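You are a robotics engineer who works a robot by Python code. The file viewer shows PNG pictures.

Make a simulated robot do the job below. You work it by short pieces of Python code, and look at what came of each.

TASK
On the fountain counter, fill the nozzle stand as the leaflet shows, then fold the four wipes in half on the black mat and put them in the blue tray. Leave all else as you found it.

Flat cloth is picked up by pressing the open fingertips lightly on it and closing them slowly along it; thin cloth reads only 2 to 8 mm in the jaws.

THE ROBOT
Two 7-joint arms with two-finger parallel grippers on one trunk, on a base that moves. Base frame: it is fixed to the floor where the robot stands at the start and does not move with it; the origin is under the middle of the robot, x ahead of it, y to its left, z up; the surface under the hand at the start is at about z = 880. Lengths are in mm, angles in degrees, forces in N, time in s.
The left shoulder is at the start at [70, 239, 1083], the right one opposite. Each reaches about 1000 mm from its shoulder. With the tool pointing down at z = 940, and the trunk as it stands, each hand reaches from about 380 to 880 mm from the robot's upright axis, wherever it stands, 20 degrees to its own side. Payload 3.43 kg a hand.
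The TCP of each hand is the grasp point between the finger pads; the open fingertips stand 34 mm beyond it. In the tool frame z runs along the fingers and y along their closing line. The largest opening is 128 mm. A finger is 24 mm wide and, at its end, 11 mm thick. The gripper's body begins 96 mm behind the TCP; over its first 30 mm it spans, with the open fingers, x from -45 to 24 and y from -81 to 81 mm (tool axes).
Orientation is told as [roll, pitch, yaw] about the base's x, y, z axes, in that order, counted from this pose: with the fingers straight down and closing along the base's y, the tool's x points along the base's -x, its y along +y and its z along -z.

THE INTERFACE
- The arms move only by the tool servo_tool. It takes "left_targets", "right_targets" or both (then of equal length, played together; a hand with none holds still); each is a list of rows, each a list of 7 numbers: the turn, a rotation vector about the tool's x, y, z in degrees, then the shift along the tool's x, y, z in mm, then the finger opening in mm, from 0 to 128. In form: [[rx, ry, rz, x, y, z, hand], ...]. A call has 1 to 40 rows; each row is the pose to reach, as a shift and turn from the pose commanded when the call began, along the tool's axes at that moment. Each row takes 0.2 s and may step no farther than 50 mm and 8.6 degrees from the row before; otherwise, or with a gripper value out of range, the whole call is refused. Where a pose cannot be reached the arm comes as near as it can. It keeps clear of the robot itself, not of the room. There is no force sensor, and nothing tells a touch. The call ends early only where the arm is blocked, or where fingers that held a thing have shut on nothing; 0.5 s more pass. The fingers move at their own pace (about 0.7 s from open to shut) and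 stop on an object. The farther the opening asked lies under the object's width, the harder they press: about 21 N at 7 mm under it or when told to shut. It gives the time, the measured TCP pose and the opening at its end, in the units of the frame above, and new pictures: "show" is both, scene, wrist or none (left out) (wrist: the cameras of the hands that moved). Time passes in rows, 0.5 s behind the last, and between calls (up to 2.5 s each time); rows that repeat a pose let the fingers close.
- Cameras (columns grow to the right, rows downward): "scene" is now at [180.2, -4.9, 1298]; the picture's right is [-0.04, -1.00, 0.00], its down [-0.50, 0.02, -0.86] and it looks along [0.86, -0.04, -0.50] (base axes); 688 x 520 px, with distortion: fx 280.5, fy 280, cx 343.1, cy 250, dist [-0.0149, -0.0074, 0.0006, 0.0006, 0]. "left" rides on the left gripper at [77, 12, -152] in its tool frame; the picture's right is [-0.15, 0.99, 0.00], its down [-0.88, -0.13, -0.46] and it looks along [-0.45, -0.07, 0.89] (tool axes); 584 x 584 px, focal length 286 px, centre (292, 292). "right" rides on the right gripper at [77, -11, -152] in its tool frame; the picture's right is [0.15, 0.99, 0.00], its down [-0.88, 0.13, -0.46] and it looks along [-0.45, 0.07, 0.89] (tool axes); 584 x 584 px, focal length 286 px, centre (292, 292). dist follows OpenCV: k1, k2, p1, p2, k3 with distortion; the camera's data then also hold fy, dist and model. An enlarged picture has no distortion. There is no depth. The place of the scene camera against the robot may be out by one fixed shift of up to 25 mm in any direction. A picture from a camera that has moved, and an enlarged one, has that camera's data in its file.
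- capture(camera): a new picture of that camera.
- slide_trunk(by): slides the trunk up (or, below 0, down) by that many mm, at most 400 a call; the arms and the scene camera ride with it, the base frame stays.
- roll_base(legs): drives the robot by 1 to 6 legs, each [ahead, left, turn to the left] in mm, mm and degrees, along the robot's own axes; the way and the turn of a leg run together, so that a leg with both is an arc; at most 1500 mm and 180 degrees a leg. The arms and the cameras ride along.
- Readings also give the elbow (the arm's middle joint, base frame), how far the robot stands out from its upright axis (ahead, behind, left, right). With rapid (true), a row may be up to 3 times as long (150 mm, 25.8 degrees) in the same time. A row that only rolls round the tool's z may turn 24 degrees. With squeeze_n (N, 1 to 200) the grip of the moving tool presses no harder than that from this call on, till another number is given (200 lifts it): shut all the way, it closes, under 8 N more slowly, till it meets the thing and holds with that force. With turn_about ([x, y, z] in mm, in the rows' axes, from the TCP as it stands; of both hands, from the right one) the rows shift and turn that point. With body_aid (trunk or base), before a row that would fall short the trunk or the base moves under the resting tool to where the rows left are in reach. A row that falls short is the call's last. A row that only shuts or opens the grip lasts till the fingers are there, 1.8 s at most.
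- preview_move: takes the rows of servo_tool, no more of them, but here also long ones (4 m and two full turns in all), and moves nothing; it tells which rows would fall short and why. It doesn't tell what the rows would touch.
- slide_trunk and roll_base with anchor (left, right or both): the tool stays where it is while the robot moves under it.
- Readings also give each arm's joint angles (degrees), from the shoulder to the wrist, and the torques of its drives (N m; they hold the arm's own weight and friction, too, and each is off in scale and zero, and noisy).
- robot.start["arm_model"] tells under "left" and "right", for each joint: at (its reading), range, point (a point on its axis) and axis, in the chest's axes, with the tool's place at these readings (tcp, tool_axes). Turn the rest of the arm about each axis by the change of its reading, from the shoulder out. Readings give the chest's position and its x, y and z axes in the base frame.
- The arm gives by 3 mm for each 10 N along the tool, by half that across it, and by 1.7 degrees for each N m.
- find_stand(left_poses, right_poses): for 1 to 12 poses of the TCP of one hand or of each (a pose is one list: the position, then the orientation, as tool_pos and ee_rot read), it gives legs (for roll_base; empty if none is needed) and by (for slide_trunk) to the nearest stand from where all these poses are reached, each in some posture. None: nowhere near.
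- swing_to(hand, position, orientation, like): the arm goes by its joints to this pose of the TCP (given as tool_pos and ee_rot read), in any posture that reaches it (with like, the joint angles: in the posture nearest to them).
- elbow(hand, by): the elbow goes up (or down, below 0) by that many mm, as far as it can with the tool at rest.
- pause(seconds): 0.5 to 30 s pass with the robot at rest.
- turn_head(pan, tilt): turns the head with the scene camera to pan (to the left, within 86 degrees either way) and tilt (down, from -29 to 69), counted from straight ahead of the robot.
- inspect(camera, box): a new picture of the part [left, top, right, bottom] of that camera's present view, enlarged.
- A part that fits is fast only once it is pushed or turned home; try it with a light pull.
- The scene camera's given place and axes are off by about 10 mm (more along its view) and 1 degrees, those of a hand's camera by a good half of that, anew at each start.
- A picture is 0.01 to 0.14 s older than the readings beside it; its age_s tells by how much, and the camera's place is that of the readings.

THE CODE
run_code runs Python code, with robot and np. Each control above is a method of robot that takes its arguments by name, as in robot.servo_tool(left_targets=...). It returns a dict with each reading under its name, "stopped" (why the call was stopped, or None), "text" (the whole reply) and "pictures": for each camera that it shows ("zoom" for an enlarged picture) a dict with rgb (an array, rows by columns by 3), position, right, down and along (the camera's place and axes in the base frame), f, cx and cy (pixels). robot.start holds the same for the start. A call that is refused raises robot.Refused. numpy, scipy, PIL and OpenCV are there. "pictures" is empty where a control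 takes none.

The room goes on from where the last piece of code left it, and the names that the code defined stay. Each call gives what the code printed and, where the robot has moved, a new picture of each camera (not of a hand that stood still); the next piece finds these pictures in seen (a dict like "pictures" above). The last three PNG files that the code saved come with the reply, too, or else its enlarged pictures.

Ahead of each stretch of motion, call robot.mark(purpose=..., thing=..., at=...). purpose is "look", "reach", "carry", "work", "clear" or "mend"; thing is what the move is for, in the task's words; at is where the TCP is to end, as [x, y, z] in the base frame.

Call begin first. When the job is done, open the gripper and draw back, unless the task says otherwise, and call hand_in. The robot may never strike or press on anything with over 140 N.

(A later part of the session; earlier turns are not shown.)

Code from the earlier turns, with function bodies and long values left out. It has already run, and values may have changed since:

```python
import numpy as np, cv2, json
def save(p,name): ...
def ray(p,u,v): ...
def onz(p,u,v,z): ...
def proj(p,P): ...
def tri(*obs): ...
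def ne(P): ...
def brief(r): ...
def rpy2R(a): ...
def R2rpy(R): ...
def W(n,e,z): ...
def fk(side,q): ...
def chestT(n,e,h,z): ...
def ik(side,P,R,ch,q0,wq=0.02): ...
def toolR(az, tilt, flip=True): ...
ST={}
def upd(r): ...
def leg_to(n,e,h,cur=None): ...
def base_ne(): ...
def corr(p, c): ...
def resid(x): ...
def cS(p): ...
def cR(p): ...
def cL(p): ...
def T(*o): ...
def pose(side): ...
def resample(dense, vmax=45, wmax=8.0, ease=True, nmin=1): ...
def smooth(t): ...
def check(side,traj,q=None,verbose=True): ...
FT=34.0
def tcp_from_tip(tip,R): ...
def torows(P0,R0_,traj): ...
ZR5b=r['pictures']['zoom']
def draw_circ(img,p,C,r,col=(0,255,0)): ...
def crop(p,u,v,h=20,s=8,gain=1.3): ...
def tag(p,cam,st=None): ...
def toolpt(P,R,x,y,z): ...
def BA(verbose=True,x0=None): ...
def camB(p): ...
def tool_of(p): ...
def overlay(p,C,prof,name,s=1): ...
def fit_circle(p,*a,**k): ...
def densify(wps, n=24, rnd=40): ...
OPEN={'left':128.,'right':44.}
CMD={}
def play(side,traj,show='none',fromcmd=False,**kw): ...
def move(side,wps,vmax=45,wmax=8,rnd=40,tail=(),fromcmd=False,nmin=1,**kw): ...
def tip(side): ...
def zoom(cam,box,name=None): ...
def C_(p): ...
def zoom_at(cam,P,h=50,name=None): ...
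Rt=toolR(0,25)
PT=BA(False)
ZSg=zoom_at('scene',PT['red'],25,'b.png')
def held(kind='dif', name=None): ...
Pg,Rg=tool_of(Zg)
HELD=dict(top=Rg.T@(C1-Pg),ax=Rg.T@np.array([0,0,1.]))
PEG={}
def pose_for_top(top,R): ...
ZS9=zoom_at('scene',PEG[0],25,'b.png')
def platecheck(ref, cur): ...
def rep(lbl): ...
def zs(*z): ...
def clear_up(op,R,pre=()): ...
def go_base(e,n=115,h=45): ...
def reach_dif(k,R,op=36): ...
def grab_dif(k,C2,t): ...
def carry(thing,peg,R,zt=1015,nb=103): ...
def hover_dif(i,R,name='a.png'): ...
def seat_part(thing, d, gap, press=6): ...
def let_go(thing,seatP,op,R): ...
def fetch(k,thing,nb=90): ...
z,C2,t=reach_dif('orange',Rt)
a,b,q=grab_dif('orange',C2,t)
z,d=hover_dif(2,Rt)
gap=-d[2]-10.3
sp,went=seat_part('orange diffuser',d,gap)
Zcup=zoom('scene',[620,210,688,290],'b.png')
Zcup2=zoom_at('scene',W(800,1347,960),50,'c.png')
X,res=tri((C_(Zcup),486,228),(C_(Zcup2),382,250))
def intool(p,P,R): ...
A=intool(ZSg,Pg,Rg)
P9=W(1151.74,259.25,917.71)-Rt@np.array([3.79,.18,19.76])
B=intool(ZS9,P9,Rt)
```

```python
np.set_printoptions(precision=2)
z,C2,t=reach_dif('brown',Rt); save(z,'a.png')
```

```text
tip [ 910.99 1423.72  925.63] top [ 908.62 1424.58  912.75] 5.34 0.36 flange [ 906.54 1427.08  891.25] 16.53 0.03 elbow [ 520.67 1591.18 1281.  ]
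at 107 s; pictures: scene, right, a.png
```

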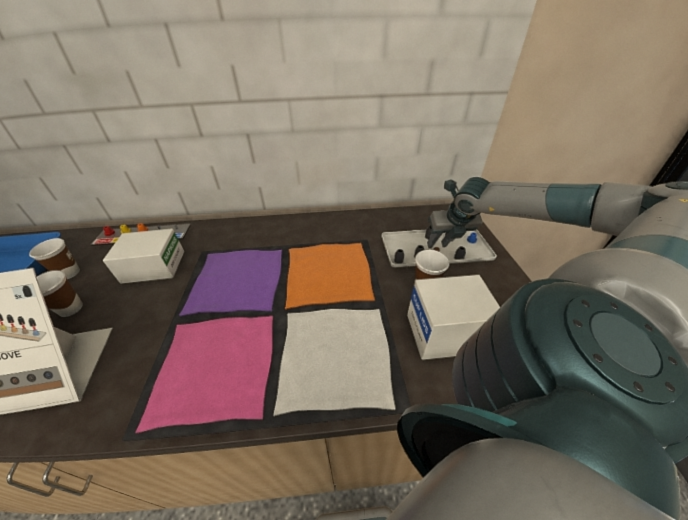

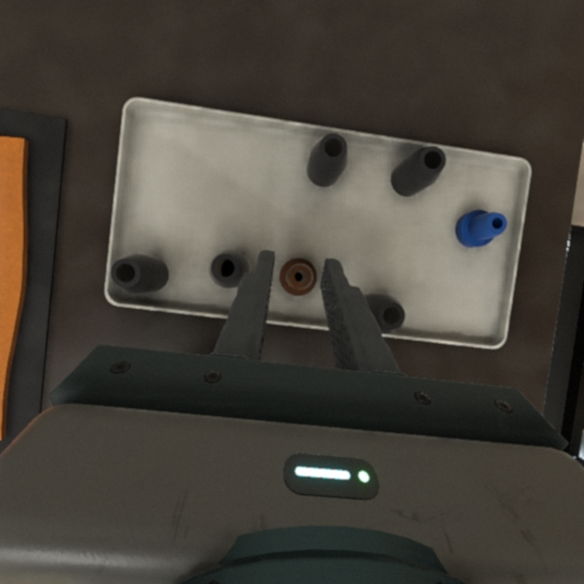

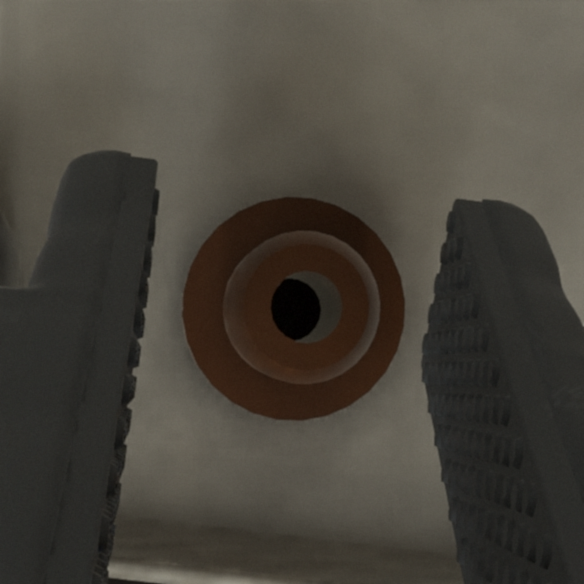

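```python
def grab_dif(k,C2,t):
    Pc,Rc=CMD['right']; c=ne(C2); d=W(c[0]+4-t[0],c[1]-t[1],-26.0)
    traj=[(Pc+d*[g,g,f],Rc,OPEN['right']) for g,f in((.8,.35),(1,.8),(1,1),(1,1))]+[(Pc+d,Rc,0)]
    r=play('right',traj,fromcmd=True); print('grip',ST['right_opening'],ne(tip('right')))
    HELD['top']=np.array([3.1,0.2,19.4]); a,b,q=held(); print(a,b,q,b+HELD['ax']*21.5); return a,b,q
a,b,q=grab_dif('brown',C2,t); HELD['top']=a if q[1]<.08 and abs(q[0]-4.82)<.1 else b+HELD['ax']*21.5
assert 18<ST['right_opening']<22
carry('brown diffuser',3,Rt)
z,d=hover_dif(3,Rt)
```

```text
grip 20.0 [ 912.11 1426.94  898.89]
[ 1.66  0.23 18.73] [-7.44  0.16 38.21] (np.float64(4.84), np.float64(0.03), np.float64(0.07)) [ 1.57  0.14 18.69]
elbow [ 727.3  1328.36 1330.  ] 20.0
base [109.85 419.13  43.8 ] tip [1118.74  451.63 1014.06] None
J at seat [  79.19   52.66 -105.99   40.91  -92.03   48.46   39.47]
top [1150.61  444.34  944.26] 4.85 0.02 peg [1152.02  445.69  907.3 ] 0.07 [[281.41 295.75]] off [  1.41   1.35 -36.96] elbow [ 752.48  598.26 1279.  ] read top [1151.66  444.37  944.36]
at 119 s; pictures: scene, right, left, a.png
```

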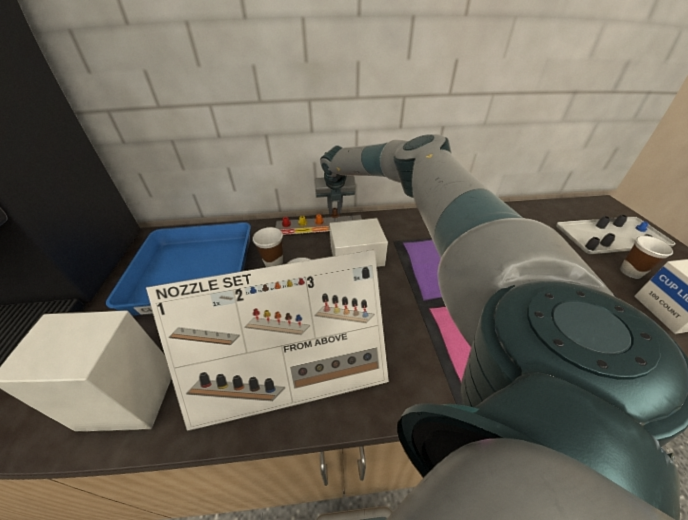

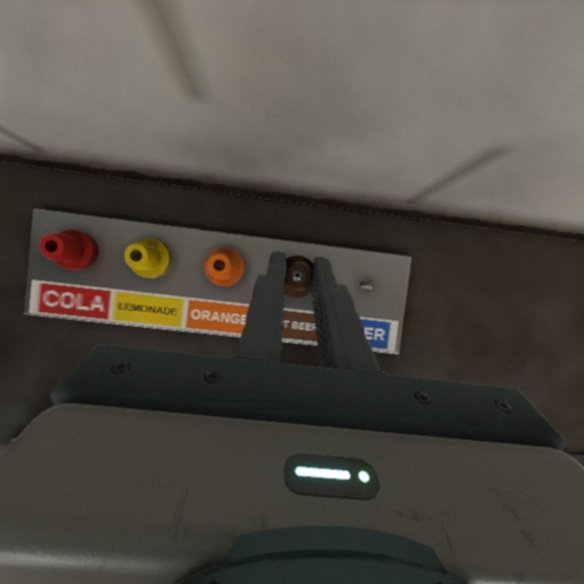

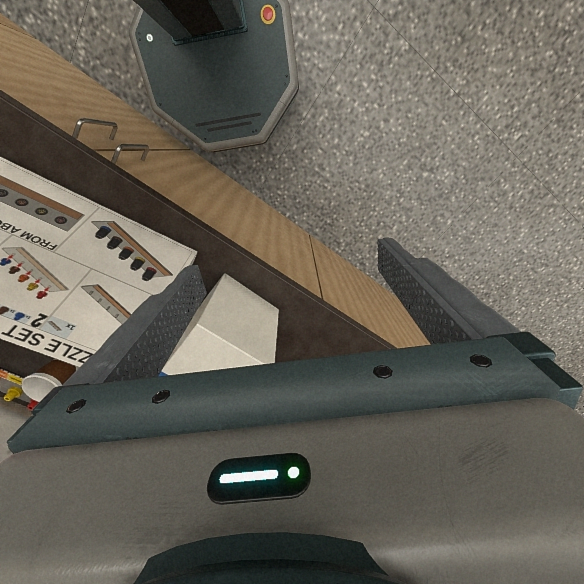

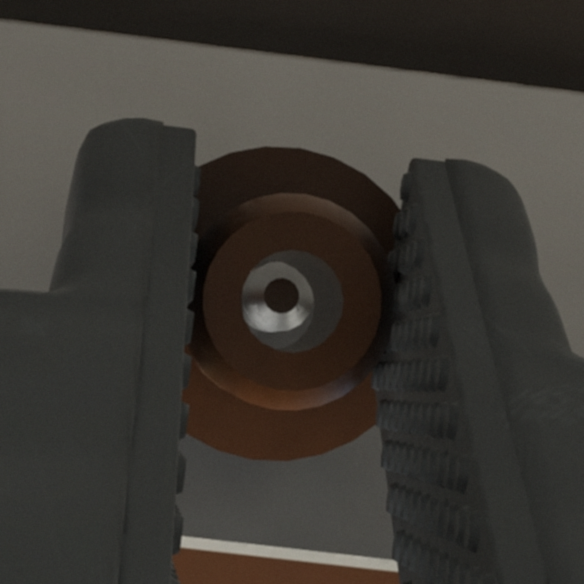

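```python
gap=-d[2]-10.3
sp,went=seat_part('brown diffuser',d,gap)
assert abs(-went[2]-gap)<2.5
let_go('brown diffuser',sp,36,Rt); zoom_at('right',PEG[2],130,'a.png')
fetch('blue','blue diffuser')
z,C2,t=reach_dif('blue',Rt); save(z,'b.png')
```

```text
went [  1.36   1.3  -26.9 ] gap 26.7 open 20.0 dtq [-9.4  -1.33 -2.45  1.27  1.11  0.47 -0.1 ]
base [  96.52 1259.15   45.9 ] tip [1093.62 1283.11 1011.09] None
tip [ 972.48 1578.76  925.05] top [ 969.3  1581.25  913.64] 4.79 0.02 flange [ 969.27 1581.15  892.14] 16.46 0.03 elbow [ 572.27 1717.22 1294.  ]
at 130 s; pictures: scene, right, left, a.png, b.png
```

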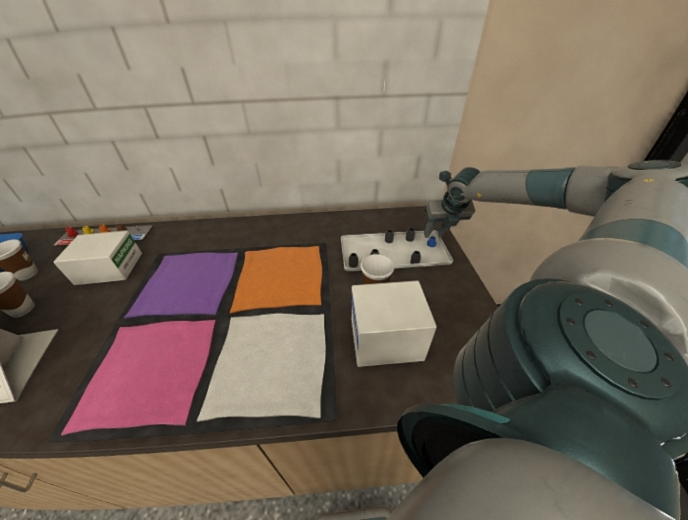

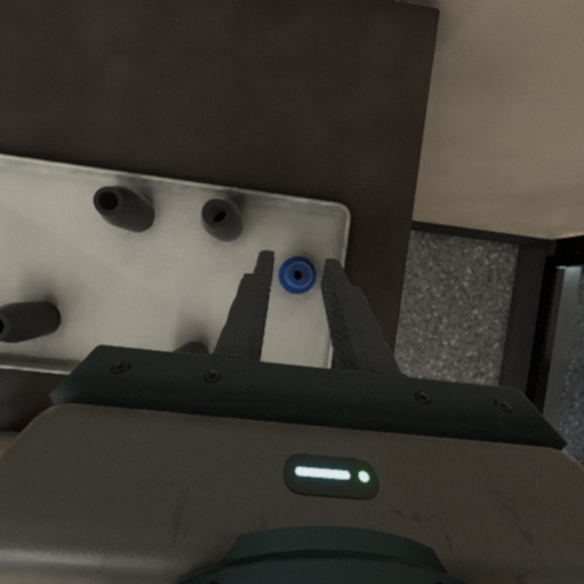

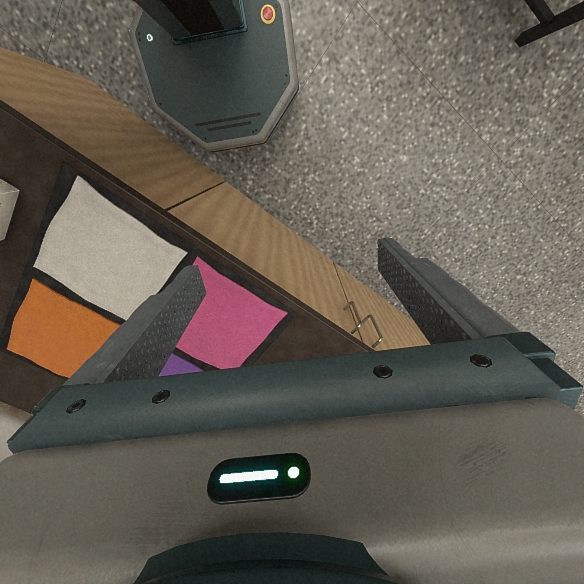

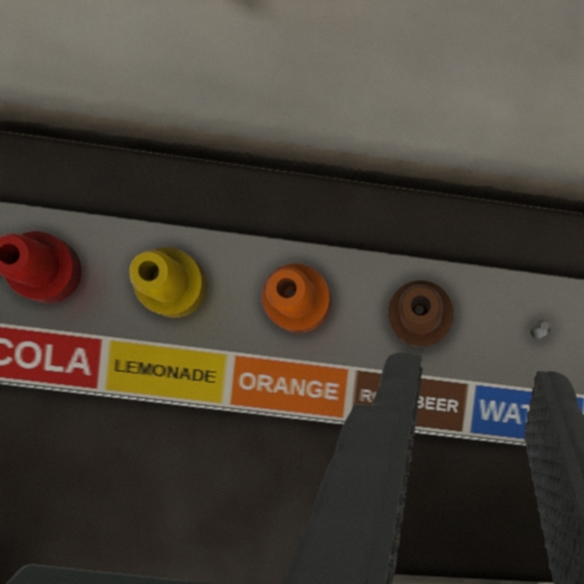

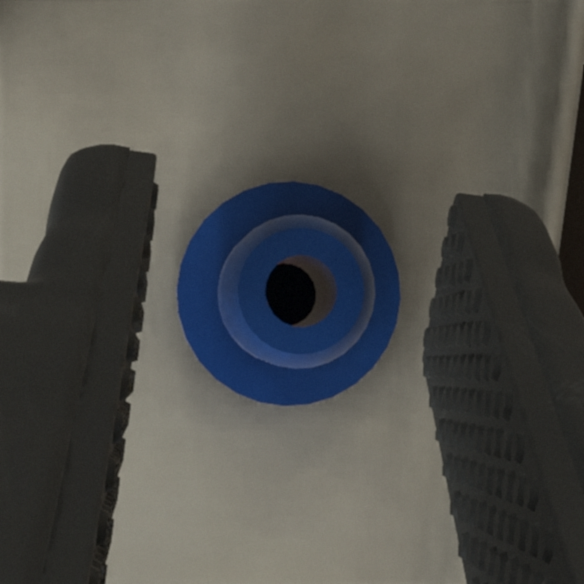

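```python
a,b,q=grab_dif('blue',C2,t); HELD['top']=a if q[1]<.08 and abs(q[0]-4.82)<.1 else b+HELD['ax']*21.5
assert 18<ST['right_opening']<22
_p=pose_for_top
def pose_for_top(top,R): return top-R@HELD['top']+W(1.3,1.0,0)
carry('blue diffuser',4,Rt)
z,d=hover_dif(4,Rt)
```

```text
grip 20.0 [ 974.37 1581.8   898.49]
[ 2.47  0.24 19.11] [-6.64  0.21 38.58] (np.float64(4.85), np.float64(0.02), np.float64(0.08)) [ 2.37  0.19 19.06]
elbow [ 728.72 1493.44 1327.  ] 20.0
base [123.19 488.61  43.5 ] tip [1120.56  537.83 1015.19] None
J at seat [  79.19   52.96 -105.01   43.45  -94.53   49.04   41.88]
top [1153.44  508.1   944.21] 4.86 0.02 peg [1152.56  507.69  907.3 ] 0.07 [[262.79 313.01]] off [ -0.88  -0.41 -36.91] elbow [ 758.29  668.8  1279.  ] read top [1154.45  508.1   944.36]
at 141 s; pictures: scene, right, left, a.png
```

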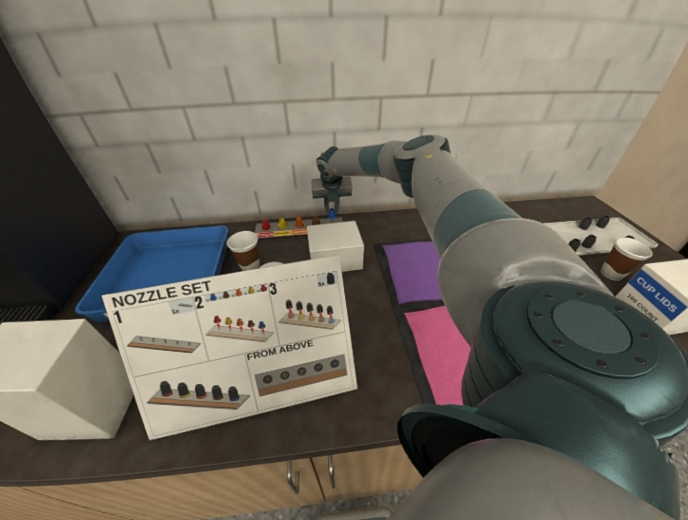

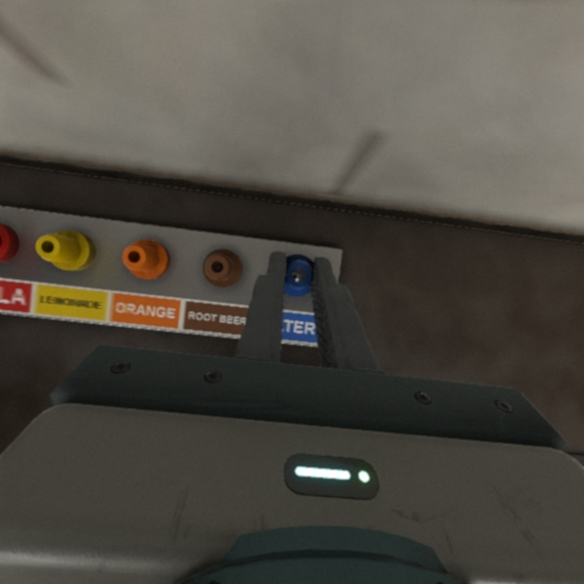

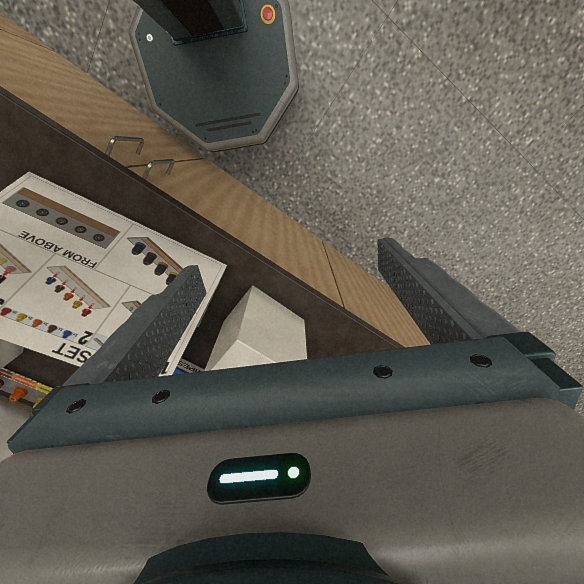

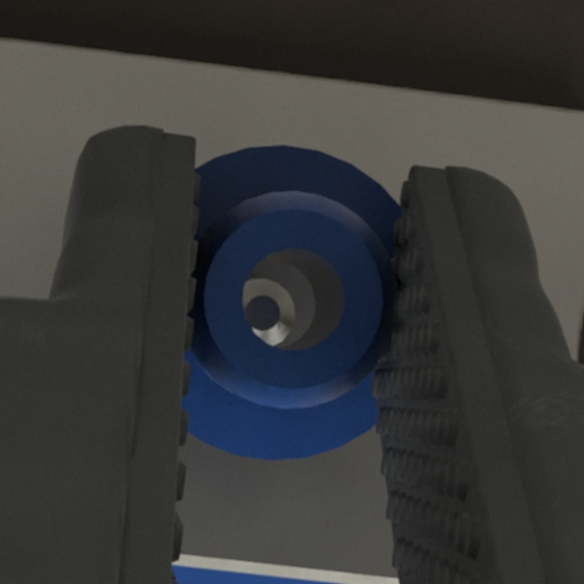

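```python
gap=-d[2]-10.3
sp,went=seat_part('blue diffuser',d,gap)
assert abs(-went[2]-gap)<2.5
let_go('blue diffuser',sp,45,Rt)
DT={}
for i in range(5):
    zz=zoom_at('right',PEG[i]+[0,0,10.3],50)
    C,r1,q1=fit_circle(C_(zz),PEG[i]+[0,0,10.3],4.78,band=1.5); print(i,ne(C),round(r1,2),round(q1,2),ne(C-PEG[i])); DT[i]=C
zoom_at('right',PEG[2],170,'a.png')
print('rim',T((C_(Zcup2),116,278),(C_(ZR5b),43,505)),T((C_(Zcup2),48,60),(C_(ZR5b),90,21)))
fetch('k1','black nozzle')
n_,e_,z_=ne(PT['k1'])
r=move('right',[(tcp_from_tip(W(n_+4,e_,985),Rt),Rt,45),(tcp_from_tip(W(n_+4,e_,937),Rt),Rt,45)],vmax=42,rnd=30)
zk=zoom_at('right',PT['k1'],50,'b.png'); zks=zoom_at('scene',PT['k1']+[0,0,30],50,'c.png')
```

```text
went [ -1.2    0.12 -26.9 ] gap 26.6 open 20.0 dtq [-7.75 -0.08 -3.46  1.08  1.    0.58  0.03]
0 [1150.49  258.9   917.6 ] 6.68 0.26 [-0.41 -0.6  10.3 ]
1 [1150.76  319.4   917.6 ] 4.78 0.02 [-0.29 -1.55 10.3 ]
2 [1151.58  382.59  917.6 ] 4.78 0.02 [-0.01 -0.42 10.3 ]
3 [1152.06  445.56  917.6 ] 4.76 0.04 [-0.08  0.81 10.3 ]
4 [1152.1   506.25  917.6 ] 4.77 0.02 [-0.51 -0.65 10.3 ]
rim (array([ 866.61, 1272.81,  892.32]), array([0.62, 0.62])) (array([1028.5 , 1273.02,  896.67]), array([0.15, 0.15]))
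base [ 90.82 978.26  45.3 ] tip [1094.92  997.13 1010.09] None
at 152 s; pictures: scene, right, left, a.png, b.png, c.png
```

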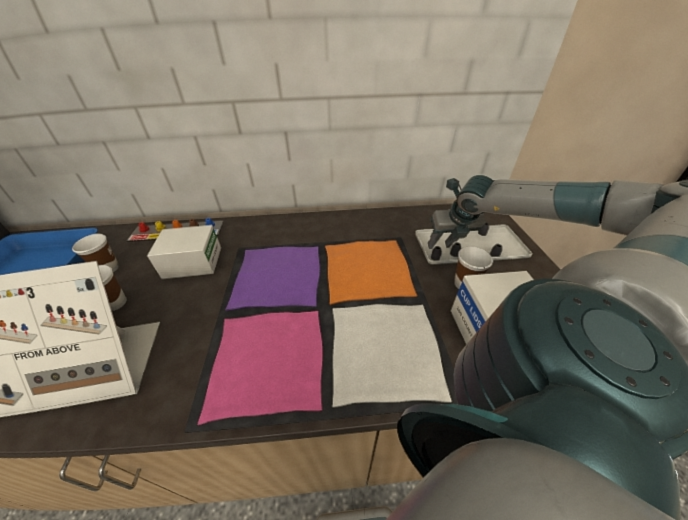

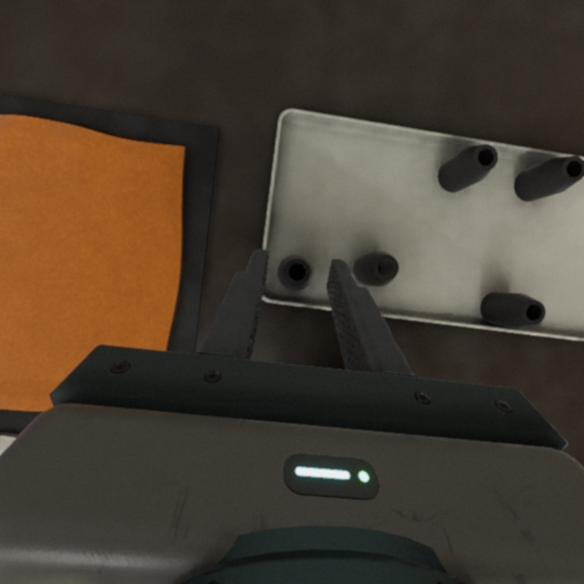

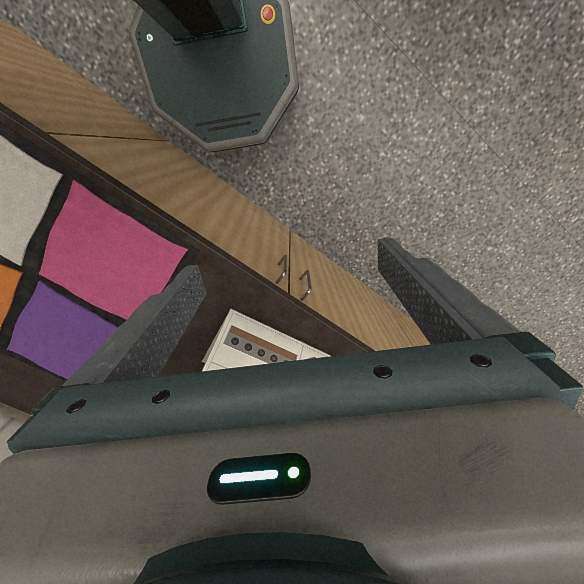

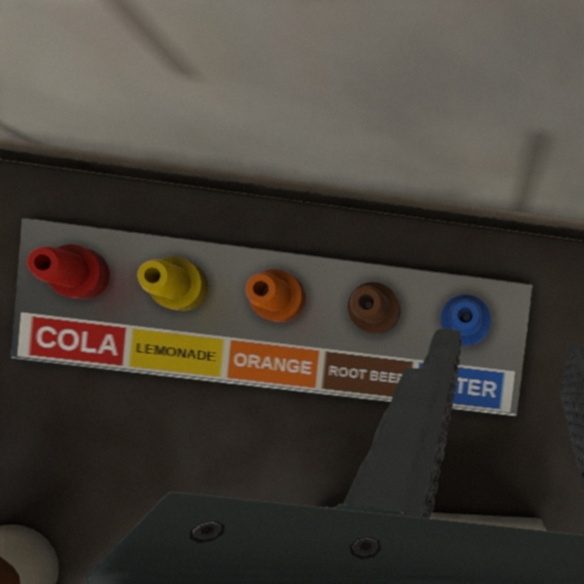

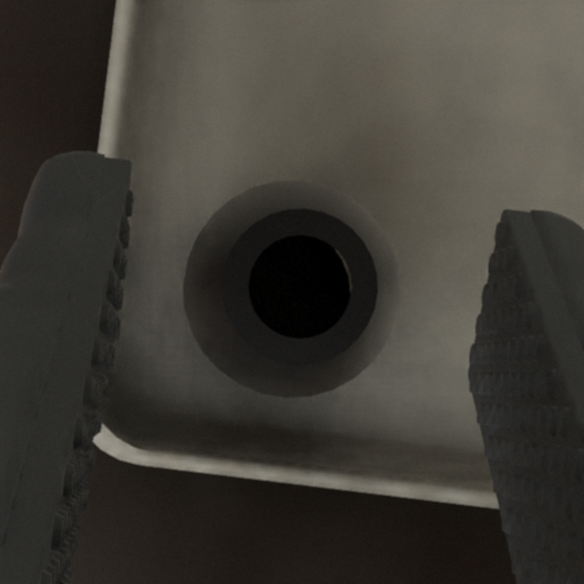

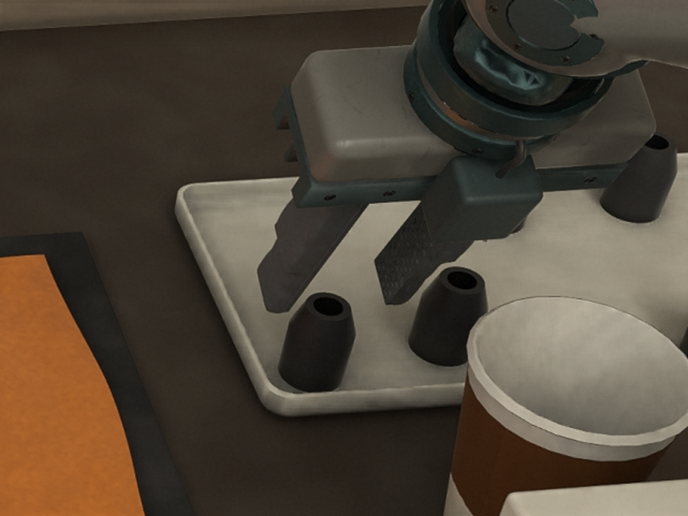

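```python
NT=925.5
def fit_noz(z,top):
    p=dict(C_(z)); p['rgb']=(np.sqrt(z['rgb']/255.)*255).astype(np.uint8)
    C1,r1,q1=fit_circle(p,top,6.7,band=2.0,sig=1.5); C3,r3,q3=fit_circle(p,C1,10.1,band=1.0,sig=1.5,arc=[(-80,170)])
    C2,r2,q2=fit_circle(p,C1-[0,0,14],14.8,band=1.2,sig=1.5,arc=[(-45,45),(140,220)])
    print('hole',ne(C1),round(r1,2),round(q1,2),'face',ne(C3),round(r3,2),round(q3,2),'body',ne(C2),round(r2,2),round(q2,2))
    return C1,C3,C2
top=PT['k1'].copy(); top[2]=NT
C1,C3,C2=fit_noz(zk,top); P,R=tool_of(zk); t=ne(P+R[:,2]*FT); print(t)
NOZ=[(0,6.7),(0,10.1),(-13,14.6),(-42,15.4)]
overlay(C_(zks),[C1,PT['k2']],[NOZ,NOZ],'a.png',2)
def grab_noz(C,t,dz):
    Pc,Rc=CMD['right']; c=ne(C); d=W(c[0]+2-t[0],c[1]-t[1],dz)
    traj=[(Pc+d*[g,g,f],Rc,OPEN['right']) for g,f in((.8,.25),(1,.6),(1,.9),(1,1),(1,1))]+[(Pc+d,Rc,0)]
    r=play('right',traj,fromcmd=True); print('grip',ST['right_opening'],ne(tip('right')))
    z=zoom_at('right',C,50,'b.png'); a,b,c=fit_noz(z,C); P,R=tool_of(z)
    HELD['top']=R.T@(a-P); print('held',HELD['top']); return z
zg=grab_noz(C1,t,-35); zoom_at('scene',PT['k1']+[0,0,30],50,'c.png')
```

```text
hole [ 893.28 1300.47  925.5 ] 6.83 0.03 face [ 893.26 1300.48  925.5 ] 10.49 0.02 body [ 893.24 1300.3   911.5 ] 15.4 0.05
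[ 894.63 1300.02  936.72]
grip 29.8 [ 897.26 1299.63  901.04]
hole [ 893.43 1299.92  925.5 ] 6.85 0.06 face [ 893.43 1299.95  925.5 ] 10.51 0.02 body [ 893.45 1299.95  911.5 ] 15.47 0.02
held [ 7.72  0.14 10.6 ]
at 154 s; pictures: scene, right, a.png, b.png, c.png
```

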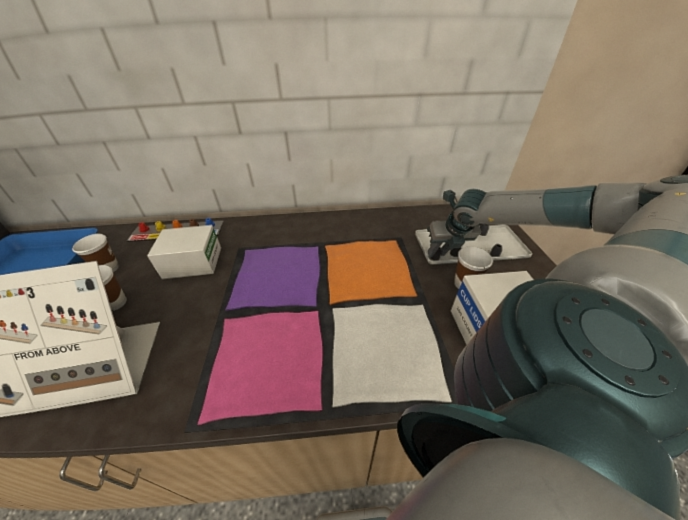

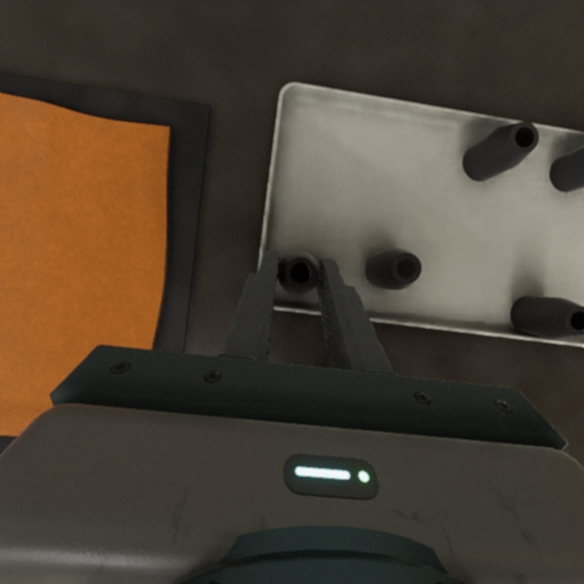

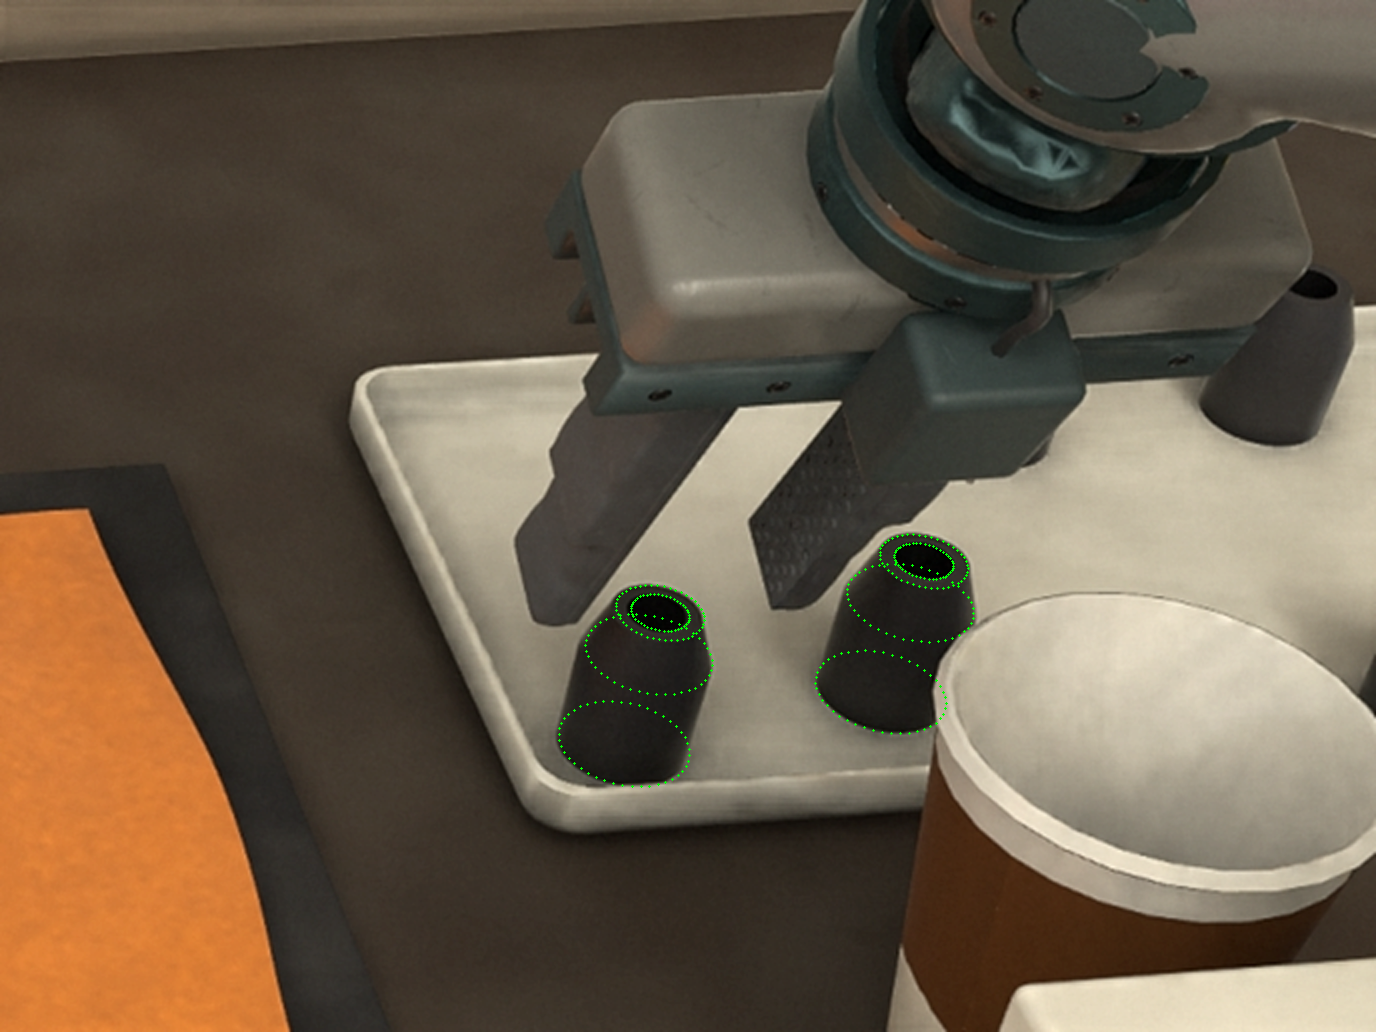

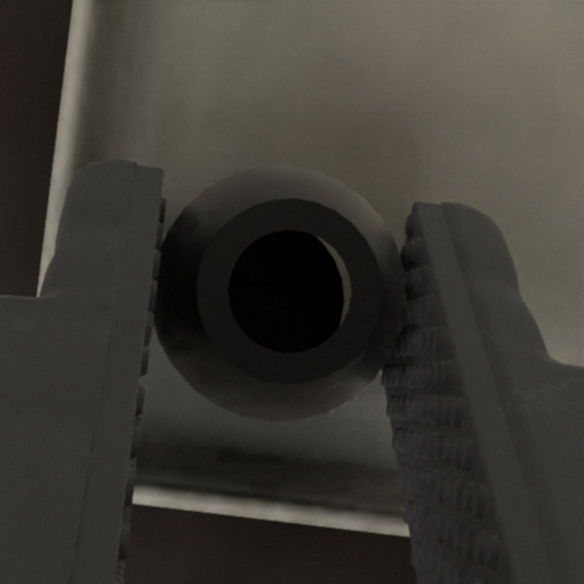

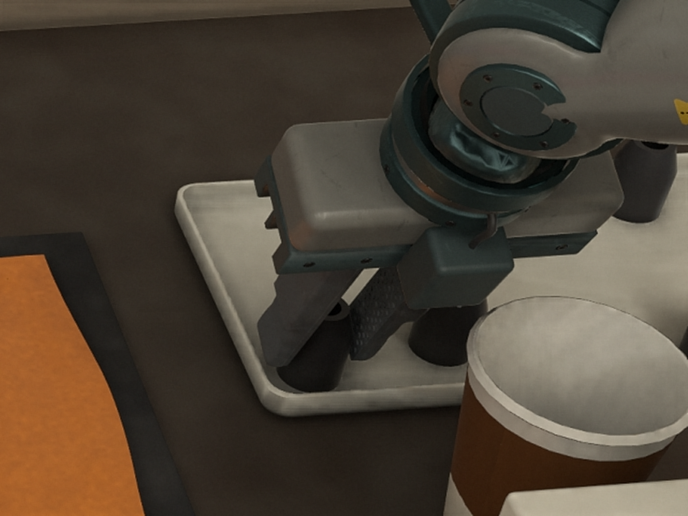

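```python
DT[0]=PEG[0]+[0,0,10.3]
def pose_for_top(top,R): return top-R@HELD['top']+W(0.9,0.7,0)
def hover_noz(i,R,name='a.png'):
    top=DT[i]+[0,0,42+6]
    q=check('right',[(pose_for_top(DT[i]+[0,0,15],R),R,0)],verbose=False); print('J at seat',q); assert q[3]>14
    r=move('right',[(pose_for_top(top+[0,0,28],R),R,None),(pose_for_top(top,R),R,None)],vmax=26)
    P,Rr=pose('right'); z=zoom_at('right',P+Rr@HELD['top'],40,name)
    Pz,Rz=tool_of(z); C1,C3,C2=fit_noz(z,Pz+Rz@HELD['top'])
    pg,r2,q2=fit_circle(C_(z),DT[i],4.78,band=1.8)
    print('diffuser',ne(pg),round(r2,2),round(q2,2),proj(C_(z),pg),'off',ne(pg-C3),'elbow',ne(np.array(ST['right_elbow'])))
    return z,pg-C3
carry('black nozzle',0,Rt,zt=1025,nb=105)
z,d=hover_noz(0,Rt); zoom_at('scene',DT[0],25,'b.png')
```

```text
elbow [ 722.88 1216.09 1329.  ] 29.8
base [108.57 238.28  44.  ] tip [1110.58  279.38 1026.51] None
J at seat [  78.66   51.98 -102.3    39.17  -93.69   50.41   38.03]
hole [1150.6   260.58  965.92] 6.93 0.06 face [1150.6   260.53  965.92] 10.51 0.02 body [1150.61  260.44  951.92] 15.5 0.02
diffuser [1150.57  259.19  917.6 ] 4.81 0.07 [[242.04 308.35]] off [ -0.03  -1.35 -48.32] elbow [ 746.38  412.62 1279.  ]
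at 164 s; pictures: scene, right, left, a.png, b.png
```

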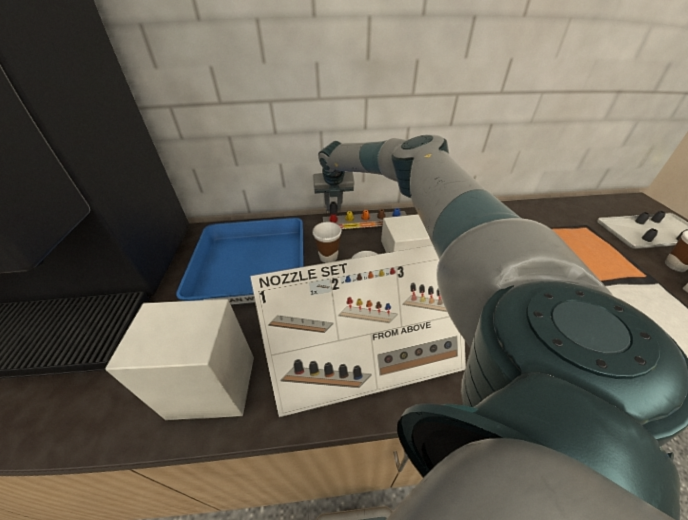

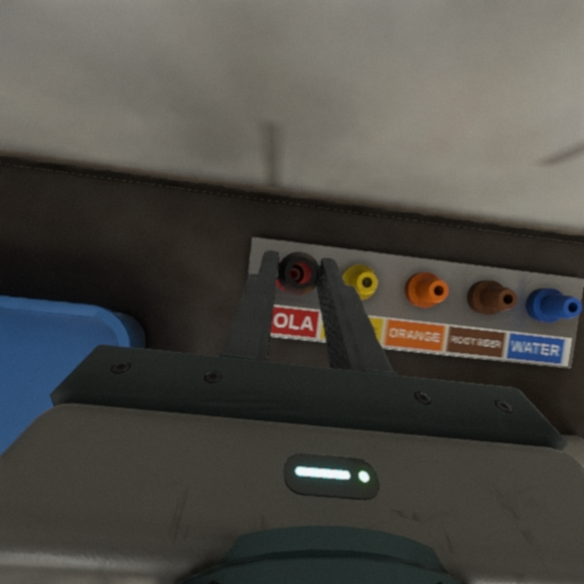

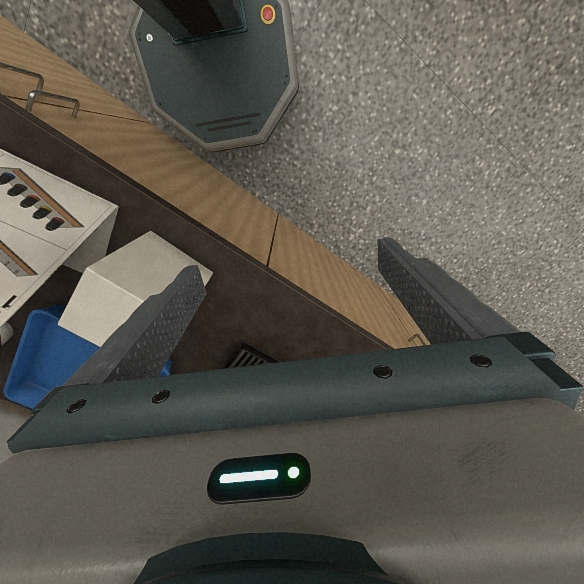

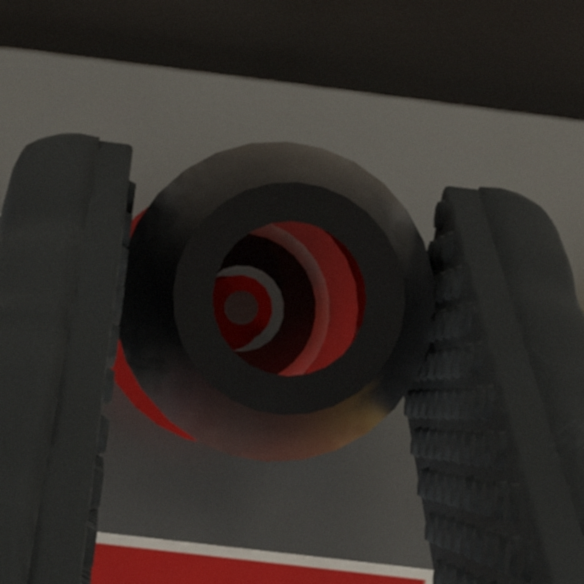

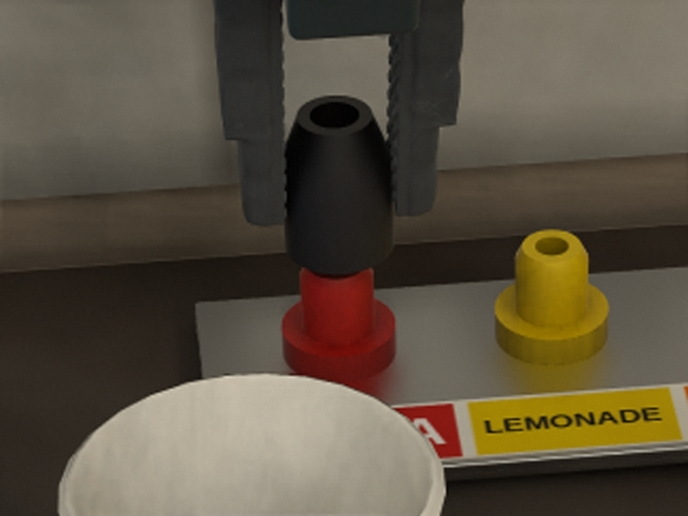

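```python
gap=-d[2]-20.5
sp,went=seat_part('black nozzle',d,gap,press=9)
za=zoom_at('scene',DT[0],25,'a.png'); zb=zoom_at('right',DT[0]+[0,0,20],40,'b.png')
P,R=tool_of(zb); fit_noz(zb,P+R@HELD['top']);
```

```text
went [ -0.12  -2.15 -27.5 ] gap 27.8 open 29.8 dtq [-13.71  -2.27  -4.89   1.83   1.07   0.64   0.22]
hole [1150.57  258.43  938.68] 6.91 0.0 face [1150.58  258.43  938.68] 10.52 0.02 body [1150.59  258.36  924.68] 15.5 0.02
at 166 s; pictures: scene, right, a.png, b.png
```

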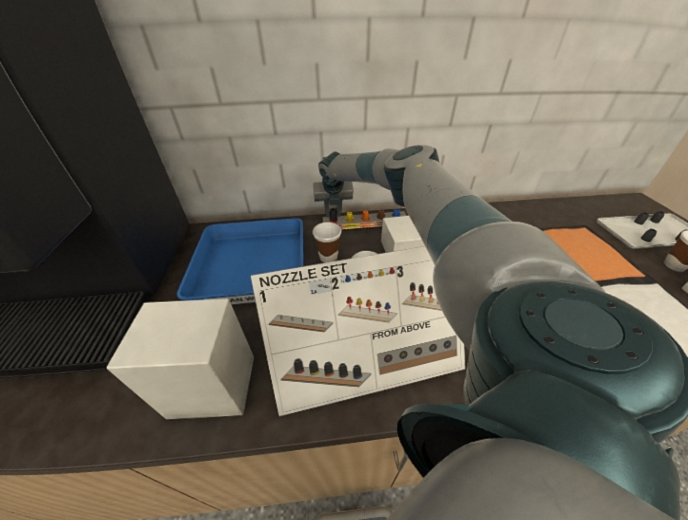

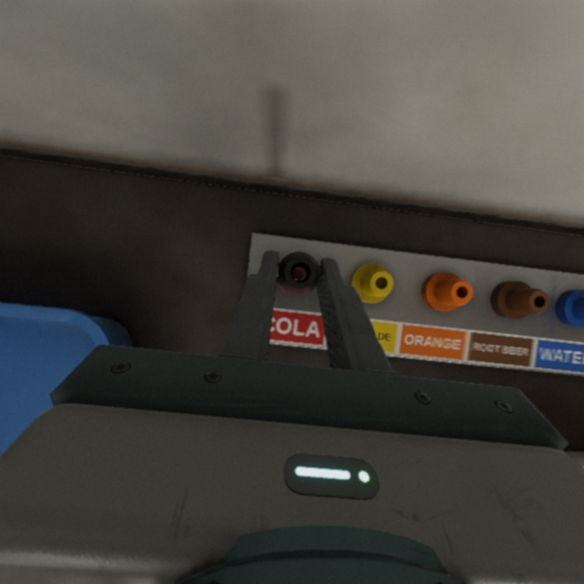

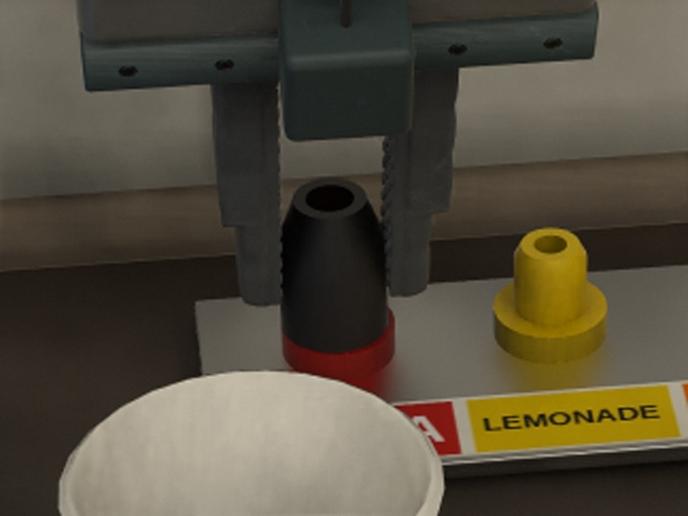

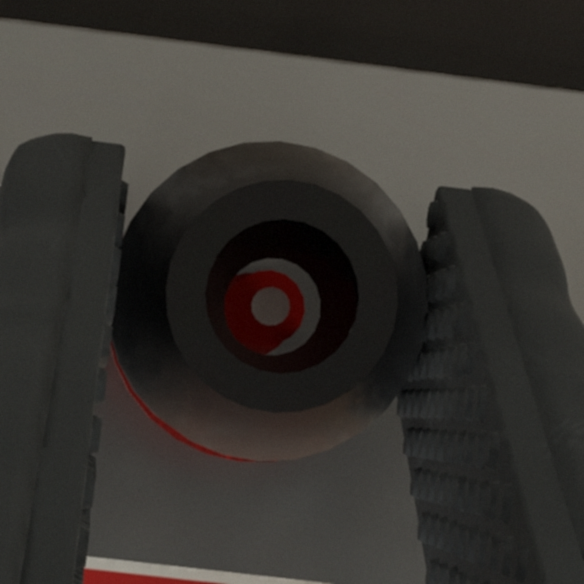

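```python
Pc,Rc=CMD['right']; m2=pose('right')[0]
r=play('right',[(sp+[0,0,-3],Rc,0),(sp+[0,0,1],Rc,0),(sp+[0,0,3],Rc,0)],fromcmd=True)
print('went',ne(pose('right')[0]-m2))
za=zoom_at('scene',DT[0],25,'a.png'); zb=zoom_at('right',DT[0]+[0,0,20],40,'b.png')
P,R=tool_of(zb); C1,C3,C2=fit_noz(zb,P+R@HELD['top']); pg,r2,q2=fit_circle(C_(zb),DT[0],4.78,band=1.5); print(ne(pg),r2,q2,ne(pg-C3))
```

```text
went [0.31 0.95 1.6 ]
hole [1150.71  259.32  940.12] 6.91 0.0 face [1150.72  259.32  940.12] 10.52 0.02 body [1150.52  259.27  926.12] 15.51 0.03
[1150.35  259.3   917.6 ] 4.884119468443542 0.02078857958218805 [ -0.37  -0.02 -22.52]
at 168 s; pictures: scene, a.png, b.png
```

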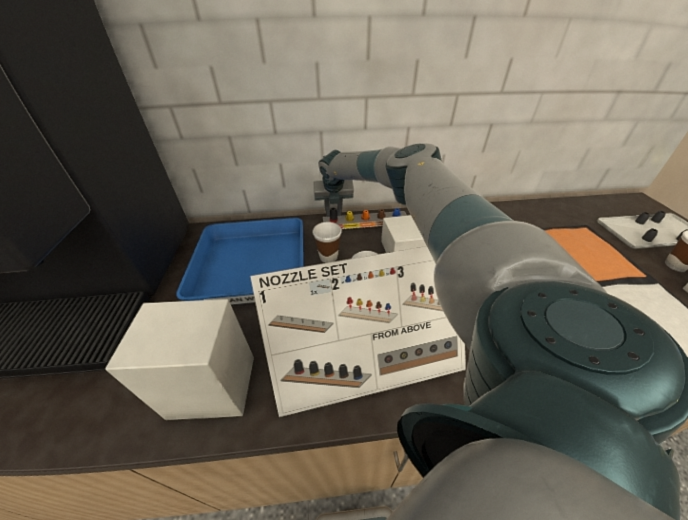

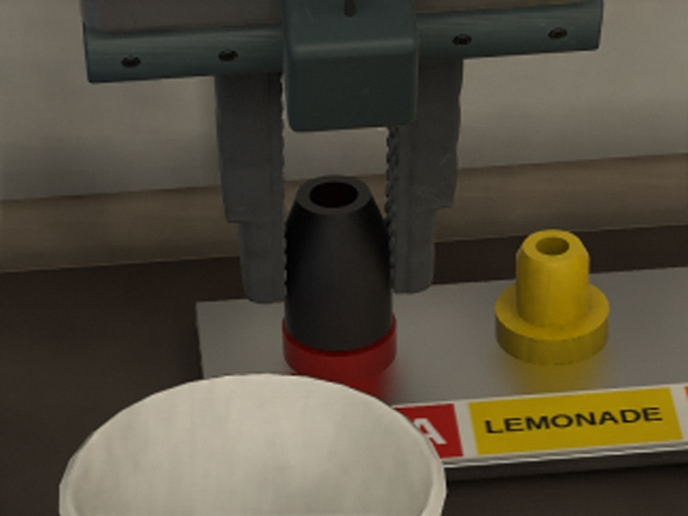

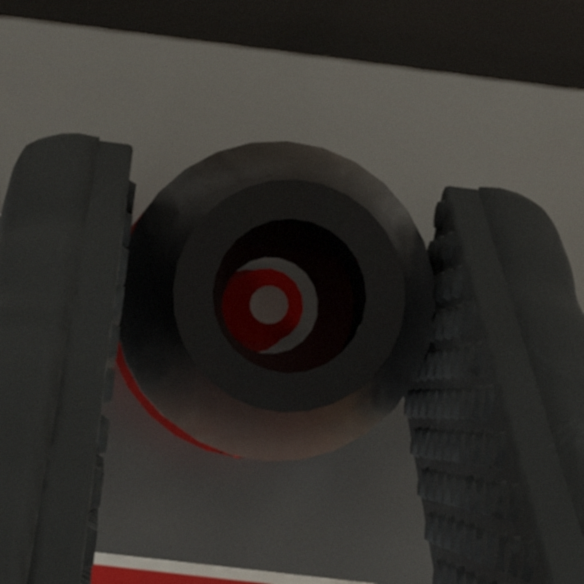

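```python
r=play('right',[(sp+[0,0,0],Rc,0),(sp+[0,0,-1.5],Rc,0)],fromcmd=True)
robot.mark(purpose='clear',thing='black nozzle',at=list(sp+[0,0,110]))
clear_up(45,Rt); zoom_at('scene',DT[1],35,'a.png')
def reach_noz(k):
    fetch(k,'black nozzle'); n_,e_,z_=ne(PT[k])
    r=move('right',[(tcp_from_tip(W(n_+4,e_+.7,985),Rt),Rt,45),(tcp_from_tip(W(n_+4,e_+.7,937),Rt),Rt,45)],vmax=42,rnd=30)
    top=PT[k].copy(); top[2]=NT
    zk=zoom_at('right',top,50,'b.png'); C1,C3,C2=fit_noz(zk,top); P,R=tool_of(zk); t=ne(P+R[:,2]*FT); print('tip',t)
    return C3,t
C3,t=reach_noz('k2'); zoom_at('scene',PT['k2']+[0,0,50],50,'c.png');
```

```text
base [  78.15 1061.68   45.7 ] tip [1080.96 1083.72 1009.96] None
hole [ 905.85 1370.45  925.5 ] 6.84 0.02 face [ 905.82 1370.45  925.5 ] 10.47 0.02 body [ 905.8  1370.31  911.5 ] 15.42 0.05
tip [ 908.23 1371.37  937.03]
at 178 s; pictures: scene, right, left, a.png, b.png, c.png
```

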